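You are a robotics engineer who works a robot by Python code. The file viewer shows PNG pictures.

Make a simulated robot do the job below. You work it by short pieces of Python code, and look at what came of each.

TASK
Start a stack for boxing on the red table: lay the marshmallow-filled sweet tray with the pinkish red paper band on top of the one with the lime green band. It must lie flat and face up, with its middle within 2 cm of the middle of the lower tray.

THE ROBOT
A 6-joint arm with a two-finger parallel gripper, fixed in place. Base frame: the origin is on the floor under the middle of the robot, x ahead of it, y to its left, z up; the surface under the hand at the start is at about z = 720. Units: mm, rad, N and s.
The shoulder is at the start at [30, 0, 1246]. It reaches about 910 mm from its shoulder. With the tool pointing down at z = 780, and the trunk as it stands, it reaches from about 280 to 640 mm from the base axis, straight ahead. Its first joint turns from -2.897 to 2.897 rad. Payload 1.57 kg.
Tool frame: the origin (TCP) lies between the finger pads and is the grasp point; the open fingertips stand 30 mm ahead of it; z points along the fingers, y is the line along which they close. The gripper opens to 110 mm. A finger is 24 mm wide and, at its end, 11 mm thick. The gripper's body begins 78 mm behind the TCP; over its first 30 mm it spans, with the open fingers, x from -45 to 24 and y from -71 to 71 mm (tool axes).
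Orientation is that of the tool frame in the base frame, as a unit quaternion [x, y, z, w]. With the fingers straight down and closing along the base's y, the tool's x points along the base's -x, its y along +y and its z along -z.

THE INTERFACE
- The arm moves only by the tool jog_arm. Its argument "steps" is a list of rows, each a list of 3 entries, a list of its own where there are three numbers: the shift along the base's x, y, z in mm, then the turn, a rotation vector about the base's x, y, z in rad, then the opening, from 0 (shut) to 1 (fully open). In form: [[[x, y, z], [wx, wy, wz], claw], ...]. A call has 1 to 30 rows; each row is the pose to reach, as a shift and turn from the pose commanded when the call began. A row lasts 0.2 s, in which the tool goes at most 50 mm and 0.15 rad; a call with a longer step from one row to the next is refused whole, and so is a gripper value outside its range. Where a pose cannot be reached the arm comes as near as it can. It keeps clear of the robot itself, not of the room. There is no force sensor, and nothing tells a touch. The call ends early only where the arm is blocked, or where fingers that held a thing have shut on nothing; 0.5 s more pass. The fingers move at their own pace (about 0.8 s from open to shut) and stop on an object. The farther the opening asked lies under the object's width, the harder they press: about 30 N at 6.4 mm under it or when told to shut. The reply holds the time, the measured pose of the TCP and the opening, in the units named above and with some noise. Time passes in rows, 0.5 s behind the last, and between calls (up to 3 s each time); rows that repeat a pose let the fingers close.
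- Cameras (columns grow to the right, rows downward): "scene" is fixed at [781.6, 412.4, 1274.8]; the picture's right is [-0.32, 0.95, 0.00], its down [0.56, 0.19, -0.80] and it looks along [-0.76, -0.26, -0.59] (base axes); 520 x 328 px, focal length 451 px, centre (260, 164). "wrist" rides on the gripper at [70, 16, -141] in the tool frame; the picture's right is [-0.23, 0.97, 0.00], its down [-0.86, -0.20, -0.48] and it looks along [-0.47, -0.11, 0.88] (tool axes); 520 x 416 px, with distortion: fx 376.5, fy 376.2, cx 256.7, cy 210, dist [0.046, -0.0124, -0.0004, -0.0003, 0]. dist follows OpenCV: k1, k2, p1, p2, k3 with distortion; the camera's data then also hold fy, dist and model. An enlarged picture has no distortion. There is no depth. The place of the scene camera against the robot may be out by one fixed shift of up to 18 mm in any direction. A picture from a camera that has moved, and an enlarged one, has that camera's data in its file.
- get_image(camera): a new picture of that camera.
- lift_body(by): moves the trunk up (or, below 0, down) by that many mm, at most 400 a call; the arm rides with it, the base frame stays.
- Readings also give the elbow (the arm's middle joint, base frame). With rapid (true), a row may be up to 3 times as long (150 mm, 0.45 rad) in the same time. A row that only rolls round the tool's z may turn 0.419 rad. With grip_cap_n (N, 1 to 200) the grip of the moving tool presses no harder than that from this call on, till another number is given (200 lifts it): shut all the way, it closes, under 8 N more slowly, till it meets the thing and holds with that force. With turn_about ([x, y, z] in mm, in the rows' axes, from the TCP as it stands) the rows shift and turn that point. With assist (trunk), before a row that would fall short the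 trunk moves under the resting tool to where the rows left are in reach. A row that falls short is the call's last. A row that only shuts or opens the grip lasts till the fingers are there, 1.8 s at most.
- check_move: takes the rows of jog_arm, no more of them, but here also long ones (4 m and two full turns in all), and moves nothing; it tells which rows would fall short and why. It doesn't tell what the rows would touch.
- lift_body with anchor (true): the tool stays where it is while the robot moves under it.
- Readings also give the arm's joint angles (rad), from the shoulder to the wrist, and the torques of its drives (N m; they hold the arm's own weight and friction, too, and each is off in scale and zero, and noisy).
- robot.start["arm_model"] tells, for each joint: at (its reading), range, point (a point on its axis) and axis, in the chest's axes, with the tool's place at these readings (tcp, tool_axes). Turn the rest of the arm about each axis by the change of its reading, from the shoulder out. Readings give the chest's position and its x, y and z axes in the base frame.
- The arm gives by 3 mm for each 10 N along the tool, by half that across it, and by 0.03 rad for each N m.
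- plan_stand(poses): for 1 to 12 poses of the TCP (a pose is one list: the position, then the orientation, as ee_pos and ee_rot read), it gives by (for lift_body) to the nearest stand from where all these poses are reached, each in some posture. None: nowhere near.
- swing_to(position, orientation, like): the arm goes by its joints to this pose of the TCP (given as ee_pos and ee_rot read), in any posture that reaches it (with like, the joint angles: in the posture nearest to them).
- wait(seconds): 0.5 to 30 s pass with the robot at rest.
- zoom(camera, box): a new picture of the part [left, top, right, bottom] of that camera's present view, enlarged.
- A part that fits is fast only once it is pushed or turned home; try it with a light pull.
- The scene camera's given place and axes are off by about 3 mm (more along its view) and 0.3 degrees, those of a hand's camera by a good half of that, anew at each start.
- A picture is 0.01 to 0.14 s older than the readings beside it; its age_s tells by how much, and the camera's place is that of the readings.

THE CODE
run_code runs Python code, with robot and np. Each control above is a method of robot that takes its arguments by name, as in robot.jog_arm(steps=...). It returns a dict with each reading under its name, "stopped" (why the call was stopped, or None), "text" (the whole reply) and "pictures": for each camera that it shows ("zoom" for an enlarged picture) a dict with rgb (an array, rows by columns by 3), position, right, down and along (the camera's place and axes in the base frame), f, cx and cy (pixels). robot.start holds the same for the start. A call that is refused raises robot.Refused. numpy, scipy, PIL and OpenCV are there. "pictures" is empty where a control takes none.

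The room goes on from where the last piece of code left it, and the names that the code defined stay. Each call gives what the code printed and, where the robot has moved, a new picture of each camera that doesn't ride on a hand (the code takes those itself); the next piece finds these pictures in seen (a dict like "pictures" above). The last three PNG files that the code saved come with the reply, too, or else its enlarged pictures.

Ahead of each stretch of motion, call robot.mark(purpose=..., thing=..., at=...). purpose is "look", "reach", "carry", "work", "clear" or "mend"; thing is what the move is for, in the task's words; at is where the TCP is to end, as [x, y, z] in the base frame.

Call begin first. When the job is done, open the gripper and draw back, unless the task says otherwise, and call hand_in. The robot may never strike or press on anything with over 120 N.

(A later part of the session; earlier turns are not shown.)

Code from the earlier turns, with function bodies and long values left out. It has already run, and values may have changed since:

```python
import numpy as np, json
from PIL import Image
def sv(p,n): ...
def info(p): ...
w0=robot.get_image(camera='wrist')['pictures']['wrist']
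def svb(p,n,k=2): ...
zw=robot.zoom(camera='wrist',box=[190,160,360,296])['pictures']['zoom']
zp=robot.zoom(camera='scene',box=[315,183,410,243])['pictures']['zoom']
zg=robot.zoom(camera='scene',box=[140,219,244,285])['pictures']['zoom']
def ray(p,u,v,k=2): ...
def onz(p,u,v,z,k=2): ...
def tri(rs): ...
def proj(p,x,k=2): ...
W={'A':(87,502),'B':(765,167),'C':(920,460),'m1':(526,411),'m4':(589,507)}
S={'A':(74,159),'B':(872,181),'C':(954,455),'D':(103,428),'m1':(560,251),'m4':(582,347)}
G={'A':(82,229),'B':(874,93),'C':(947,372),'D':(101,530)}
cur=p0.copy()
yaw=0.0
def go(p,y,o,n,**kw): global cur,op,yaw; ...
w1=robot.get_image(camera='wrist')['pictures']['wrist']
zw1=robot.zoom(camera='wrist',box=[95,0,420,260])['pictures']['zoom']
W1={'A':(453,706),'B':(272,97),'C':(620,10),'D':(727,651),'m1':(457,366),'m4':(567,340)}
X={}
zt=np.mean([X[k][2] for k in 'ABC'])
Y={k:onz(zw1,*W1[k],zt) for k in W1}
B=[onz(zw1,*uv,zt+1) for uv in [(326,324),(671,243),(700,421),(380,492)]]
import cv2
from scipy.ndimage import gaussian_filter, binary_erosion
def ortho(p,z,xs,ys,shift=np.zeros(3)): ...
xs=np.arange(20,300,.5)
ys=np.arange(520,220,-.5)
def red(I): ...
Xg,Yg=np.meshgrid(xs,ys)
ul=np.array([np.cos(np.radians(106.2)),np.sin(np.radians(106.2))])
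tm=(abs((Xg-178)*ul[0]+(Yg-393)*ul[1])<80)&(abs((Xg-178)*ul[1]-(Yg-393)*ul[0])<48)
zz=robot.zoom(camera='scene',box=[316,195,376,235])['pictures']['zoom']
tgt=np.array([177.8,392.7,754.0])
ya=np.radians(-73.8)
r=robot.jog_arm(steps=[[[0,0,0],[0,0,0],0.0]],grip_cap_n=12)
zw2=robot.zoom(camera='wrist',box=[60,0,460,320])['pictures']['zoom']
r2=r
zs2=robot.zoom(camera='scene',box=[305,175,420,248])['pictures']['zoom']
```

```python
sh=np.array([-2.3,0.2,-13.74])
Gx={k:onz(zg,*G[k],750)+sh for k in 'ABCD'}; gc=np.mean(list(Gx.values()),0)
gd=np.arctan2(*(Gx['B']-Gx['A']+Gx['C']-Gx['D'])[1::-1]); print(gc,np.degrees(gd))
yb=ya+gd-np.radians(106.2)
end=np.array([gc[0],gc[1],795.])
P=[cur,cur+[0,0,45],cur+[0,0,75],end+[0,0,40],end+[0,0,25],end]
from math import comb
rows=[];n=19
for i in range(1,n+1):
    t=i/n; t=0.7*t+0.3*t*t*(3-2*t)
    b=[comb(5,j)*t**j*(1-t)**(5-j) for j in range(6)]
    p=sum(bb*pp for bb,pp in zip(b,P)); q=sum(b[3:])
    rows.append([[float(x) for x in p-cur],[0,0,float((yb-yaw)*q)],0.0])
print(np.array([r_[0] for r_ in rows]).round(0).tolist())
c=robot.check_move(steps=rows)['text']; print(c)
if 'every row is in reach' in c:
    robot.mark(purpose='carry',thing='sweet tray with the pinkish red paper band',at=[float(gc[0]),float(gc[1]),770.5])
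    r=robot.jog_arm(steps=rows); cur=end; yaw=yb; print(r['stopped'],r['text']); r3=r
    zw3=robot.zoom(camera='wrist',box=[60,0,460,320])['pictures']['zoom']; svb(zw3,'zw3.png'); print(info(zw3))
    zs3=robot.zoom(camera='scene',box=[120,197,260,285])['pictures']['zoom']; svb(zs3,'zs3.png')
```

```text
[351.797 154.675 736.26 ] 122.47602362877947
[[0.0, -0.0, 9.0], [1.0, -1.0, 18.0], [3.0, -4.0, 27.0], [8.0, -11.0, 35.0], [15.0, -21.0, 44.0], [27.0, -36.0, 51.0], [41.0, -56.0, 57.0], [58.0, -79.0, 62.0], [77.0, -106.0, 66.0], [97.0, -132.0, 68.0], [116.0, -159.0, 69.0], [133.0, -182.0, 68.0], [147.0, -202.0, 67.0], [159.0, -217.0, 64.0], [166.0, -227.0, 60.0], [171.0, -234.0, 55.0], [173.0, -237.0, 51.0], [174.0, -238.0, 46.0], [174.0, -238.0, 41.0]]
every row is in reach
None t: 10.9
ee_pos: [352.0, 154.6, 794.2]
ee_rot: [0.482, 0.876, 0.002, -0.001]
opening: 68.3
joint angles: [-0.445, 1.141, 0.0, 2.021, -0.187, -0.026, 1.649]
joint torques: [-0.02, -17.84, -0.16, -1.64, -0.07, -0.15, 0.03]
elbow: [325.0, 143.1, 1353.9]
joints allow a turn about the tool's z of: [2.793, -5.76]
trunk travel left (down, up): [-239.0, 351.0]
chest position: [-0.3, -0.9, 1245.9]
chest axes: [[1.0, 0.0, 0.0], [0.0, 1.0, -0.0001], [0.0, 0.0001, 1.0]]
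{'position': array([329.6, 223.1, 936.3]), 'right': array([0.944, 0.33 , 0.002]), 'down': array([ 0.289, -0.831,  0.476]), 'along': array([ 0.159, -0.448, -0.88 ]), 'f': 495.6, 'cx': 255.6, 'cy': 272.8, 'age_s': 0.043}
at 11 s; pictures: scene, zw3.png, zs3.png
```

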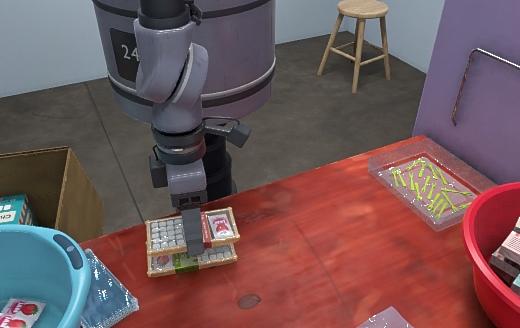

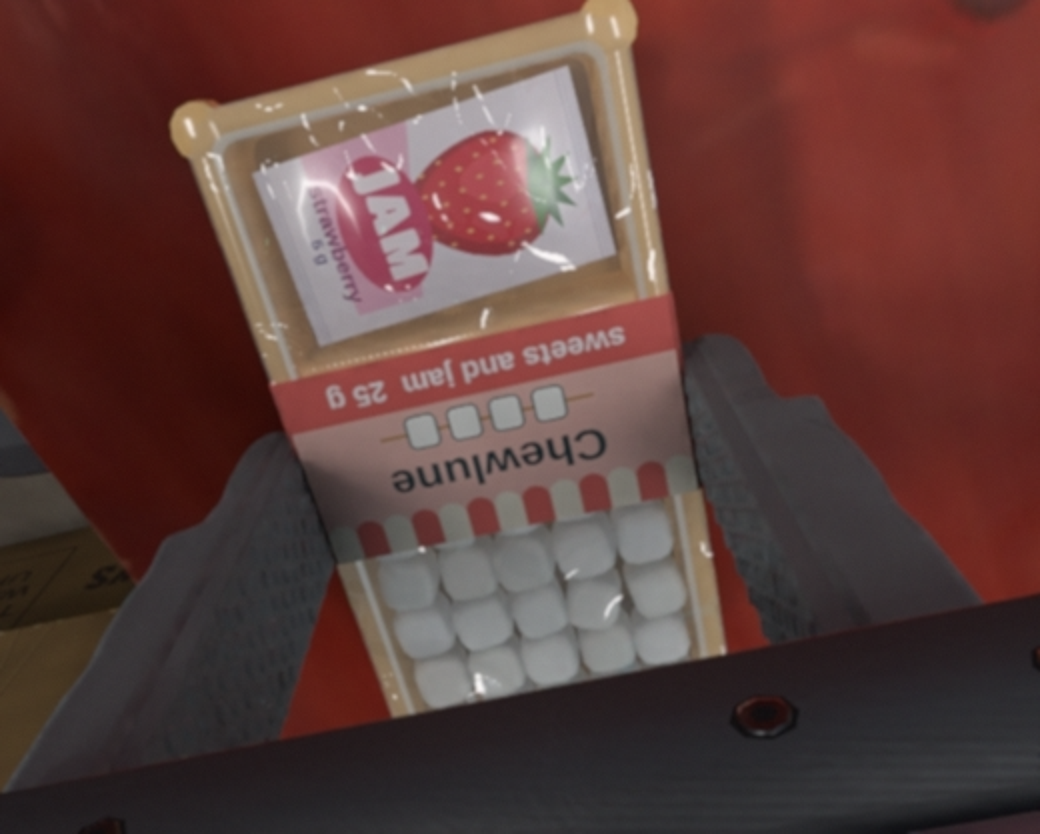

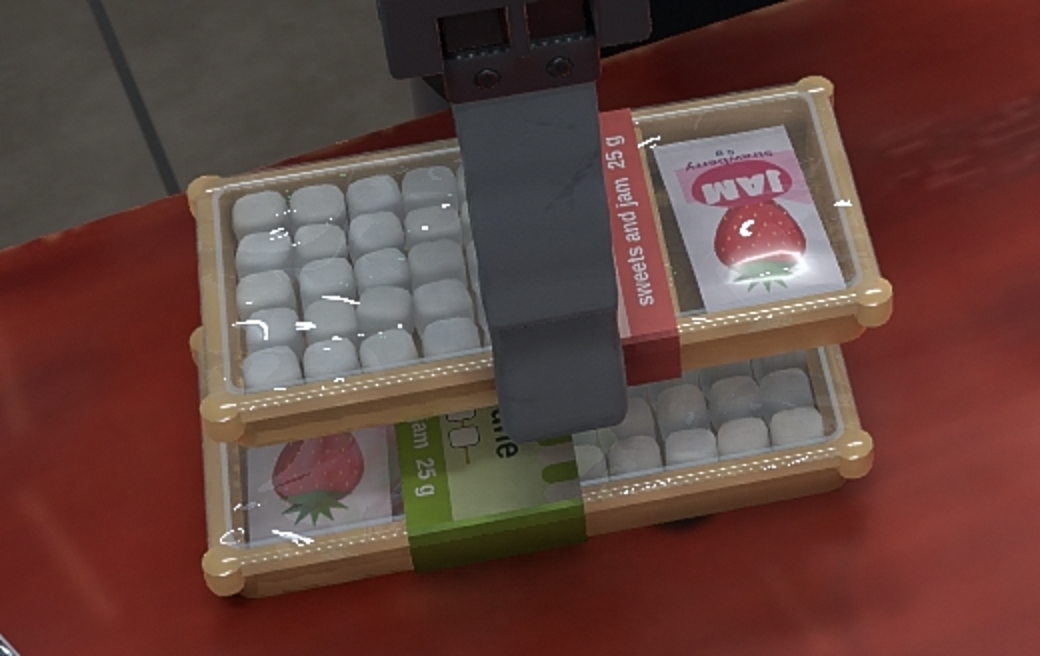

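```python
H={'A':(205,187),'B':(815,86),'C':(872,291),'D':(222,407)}
Hx={k:onz(zs3,*H[k],750+41.1)+sh for k in H}
for k in H: print(k,Hx[k]-Gx[k])
print(np.mean(list(Hx.values()),0)-gc, np.linalg.norm(Hx['A']-Hx['B']),np.linalg.norm(Hx['C']-Hx['D']),np.degrees(np.arctan2(*(Hx['B']-Hx['A']+Hx['C']-Hx['D'])[1::-1])))
print(robot.check_move(steps=[[[0,0,-5.0*i],[0,0,0],0.0] for i in range(1,6)])['text'])
```

```text
A [-4.157  3.843 41.1  ]
B [-4.53   3.621 41.1  ]
C [-4.371  3.583 41.1  ]
D [-4.62   4.126 41.1  ]
[-4.419  3.793 41.1  ] 128.57487475694188 127.78189202979452 122.59116455215266
every row is in reach
at 11 s; pictures: scene
```

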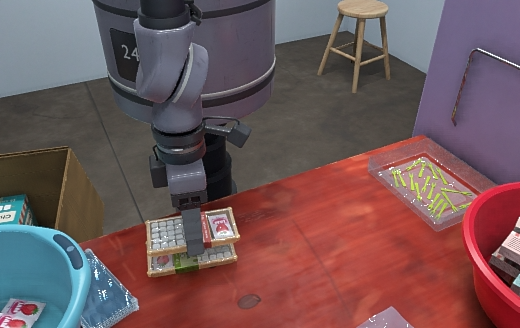

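```python
print(info(zs3))
for k,uv in (('C',(853,441)),('D',(222,562))): print(k,onz(zs3,*uv,750)+sh-Gx[k], proj(zs3,Gx[k]-sh))
S2={'A':(151,192),'B':(803,208),'C':(871,430),'D':(175,411)}
for z in (740,745,750):
    a_=np.mean([onz(zs2,*S2[k],z) for k in S2],0); b_=np.mean([onz(zs3,*H[k],z+41.1) for k in H],0); g_=np.mean([onz(zg,*G[k],z) for k in G],0)
    print(z,b_-a_,np.array(r3['ee_pos'])-r2['ee_pos'],b_-g_, a_-np.mean([onz(zp,*S[k],z) for k in 'ABCD'],0))
```

```text
{'position': array([ 781.6,  412.4, 1274.8]), 'right': array([-0.319,  0.948,  0.   ]), 'down': array([ 0.563,  0.189, -0.805]), 'along': array([-0.763, -0.256, -0.594]), 'f': 1673.6, 'cx': 520.0, 'cy': -122.0, 'age_s': 0.118}
C [-0.346 -0.395  0.   ] [854.264 442.91 ]
D [0.273 0.179 0.   ] [221.893 560.995]
740 [ 175.653 -237.926   41.1  ] [ 174.7 -237.5   41.1] [-5.203  3.454 41.1  ] [-3.539 -1.342  0.   ]
745 [ 174.354 -235.5     41.1  ] [ 174.7 -237.5   41.1] [-4.811  3.624 41.1  ] [-3.506 -1.329  0.   ]
750 [ 173.055 -233.073   41.1  ] [ 174.7 -237.5   41.1] [-4.419  3.793 41.1  ] [-3.473 -1.317  0.   ]
at 11 s; pictures: none, as the robot has not moved
```

```python
tgt=np.array([cur[0]+5.1,cur[1]-3.5,770.0])
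robot.mark(purpose='carry',thing='sweet tray with the pinkish red paper band',at=[float(x) for x in tgt])
d=tgt-cur
rows=[[[float(d[0]*h),float(d[1]*h),float(d[2]*v)],[0,0,0],0.0] for h,v in ((.25,.12),(.65,.35),(.92,.6),(1,.8),(1,.93),(1,1))]
r=robot.jog_arm(steps=rows); cur=tgt; print(r['stopped'],r['text']); r4=r
zw4=robot.zoom(camera='wrist',box=[60,0,460,320])['pictures']['zoom']; svb(zw4,'zw4.png')
zs4=robot.zoom(camera='scene',box=[135,212,250,285])['pictures']['zoom']; svb(zs4,'zs4.png')
```

```text
None t: 12.4
ee_pos: [357.5, 151.9, 769.9]
ee_rot: [0.482, 0.876, 0.002, 0.0]
opening: 68.3
joint angles: [-0.433, 1.216, 0.0, 1.96, -0.031, -0.042, 1.491]
joint torques: [0.59, -18.25, -0.47, -1.38, 0.54, 0.0, -0.18]
elbow: [331.8, 138.8, 1333.2]
joints allow a turn about the tool's z of: [2.094, -4.887]
trunk travel left (down, up): [-239.0, 351.0]
chest position: [-0.3, -0.9, 1245.9]
chest axes: [[1.0, 0.0, 0.0], [0.0, 1.0, -0.0001], [0.0, 0.0001, 1.0]]
at 12 s; pictures: scene, zw4.png, zs4.png
```

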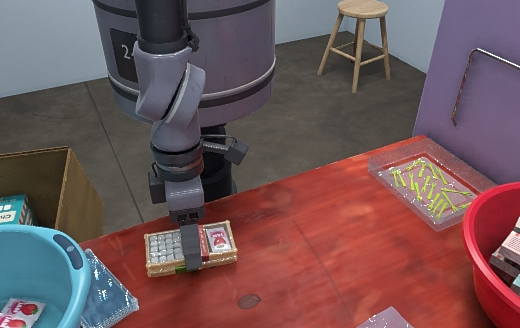

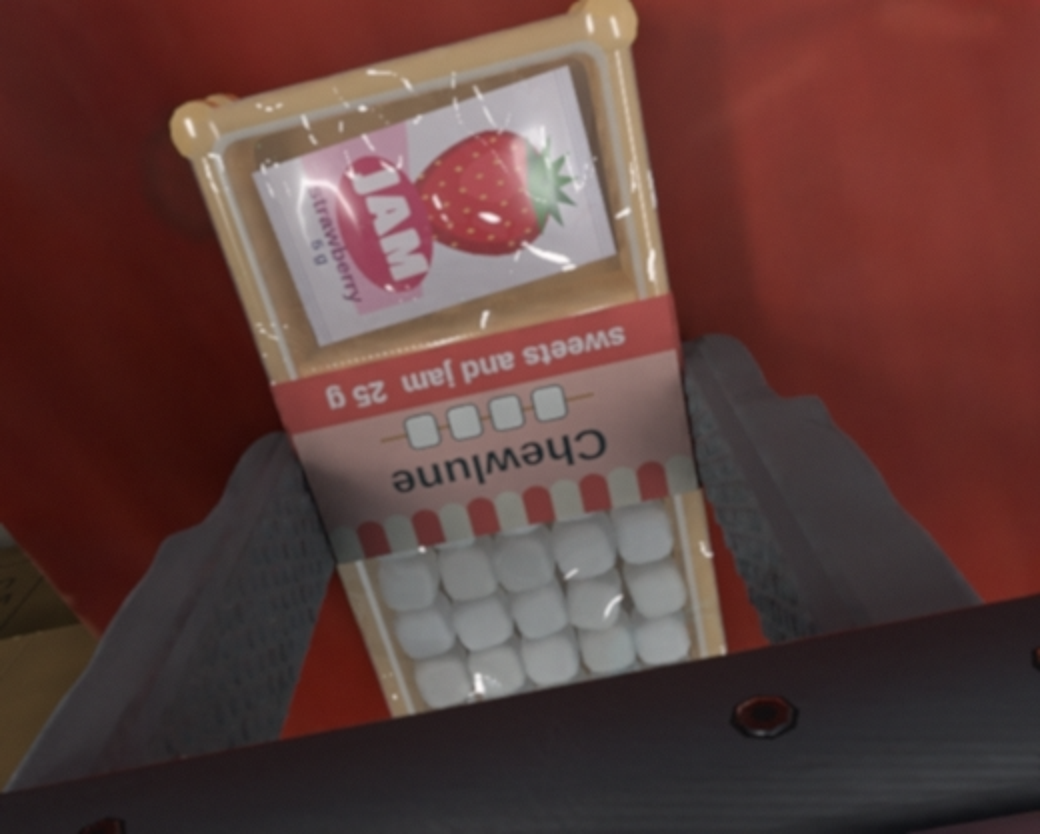

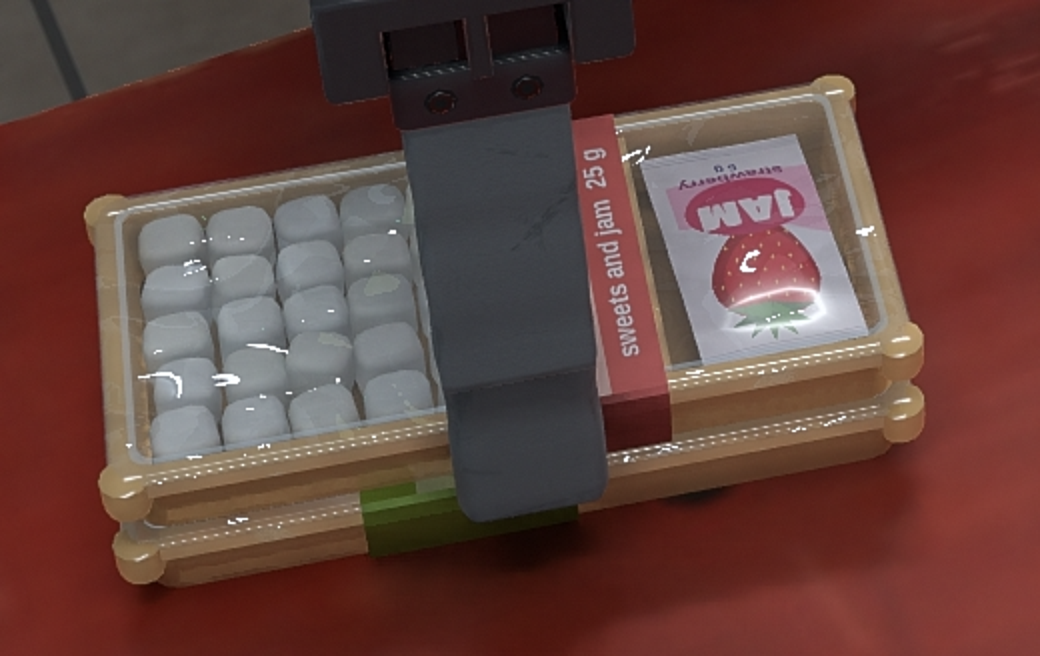

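```python
up=cur+[0,0,120]
robot.mark(purpose='clear',thing='sweet tray with the pinkish red paper band',at=[float(x) for x in up])
r=robot.jog_arm(steps=[[[0,0,0],[0,0,0],0.85]]); op=0.85; print(r['stopped'],r['opening'])
if r['opening']>80:
    r=go(up,yaw,1.0,7)
zw5=robot.zoom(camera='wrist',box=[120,20,420,260])['pictures']['zoom']; svb(zw5,'zw5.png')
zs5=robot.zoom(camera='scene',box=[135,212,250,285])['pictures']['zoom']; svb(zs5,'zs5.png')
```

```text
None 93.2
None t: 15.0
ee_pos: [356.8, 152.5, 889.9]
ee_rot: [0.481, 0.877, -0.001, -0.001]
opening: 109.3
joint angles: [-0.435, 0.862, 0.0, 2.15, -0.031, 0.154, 1.395]
joint torques: [-0.5, -16.81, -0.84, -3.39, -0.13, -0.07, 0.1]
elbow: [288.9, 121.0, 1441.8]
joints allow a turn about the tool's z of: [1.571, -4.363]
trunk travel left (down, up): [-239.0, 351.0]
chest position: [-0.2, -1.0, 1245.9]
chest axes: [[1.0, 0.0, -0.0001], [0.0, 1.0, 0.0], [0.0001, 0.0, 1.0]]
at 15 s; pictures: scene, zw5.png, zs5.png
```

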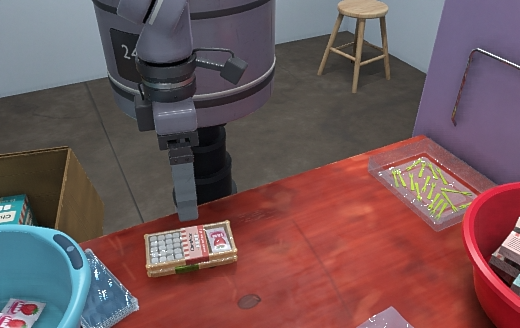

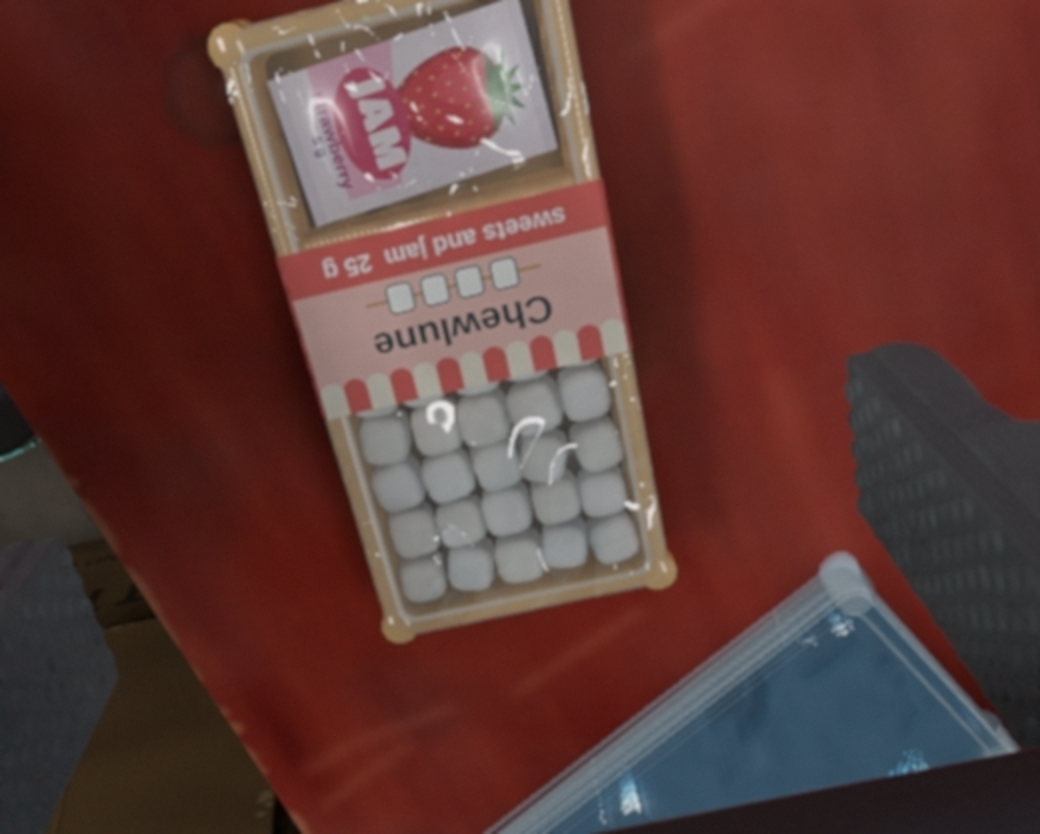

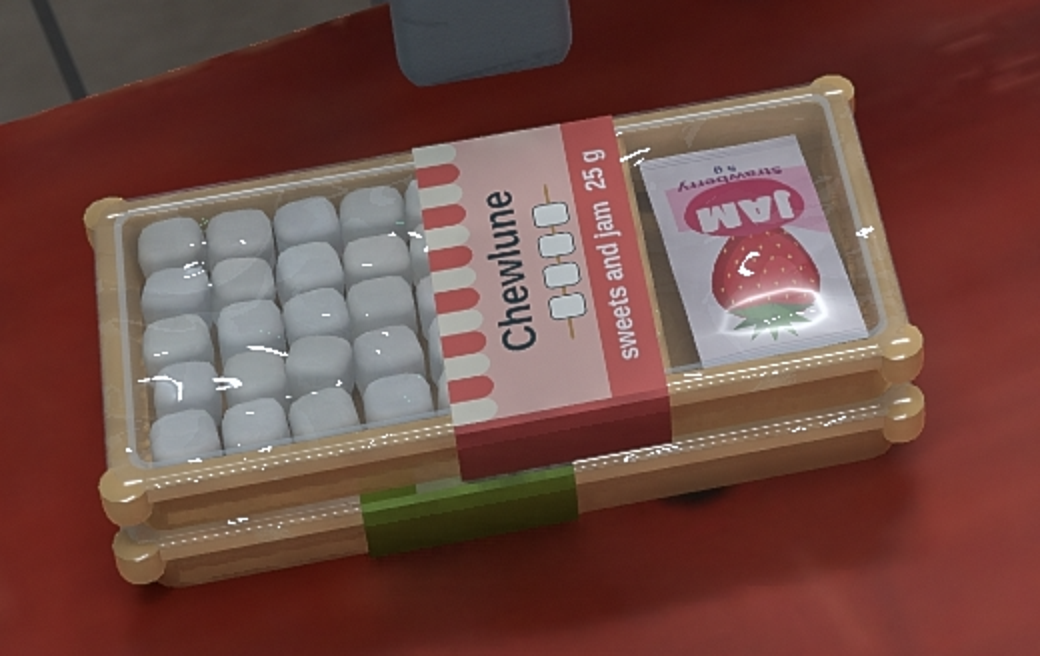

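```python
F={'A':(105,211),'B':(832,87),'C':(901,338),'D':(124,485)}
Fx={k:onz(zs5,*F[k],750+16.3)+sh for k in F}
for k in F: print(k,Fx[k]-Gx[k])
print('middle offset',np.mean(list(Fx.values()),0)-gc)
for k,uv in (('C',(903,402)),('D',(137,545))): print('green moved',k,onz(zs5,*uv,750)+sh-Gx[k])
```

```text
A [ 1.479  0.691 16.3  ]
B [ 1.214  0.519 16.3  ]
C [ 0.902  0.799 16.3  ]
D [ 1.661  1.277 16.3  ]
middle offset [ 1.314  0.822 16.3  ]
green moved C [0.523 0.44  0.   ]
green moved D [0.541 0.343 0.   ]
at 15 s; pictures: none, as the robot has not moved
```

Request:
hand_in()

```text
Handed in.
```

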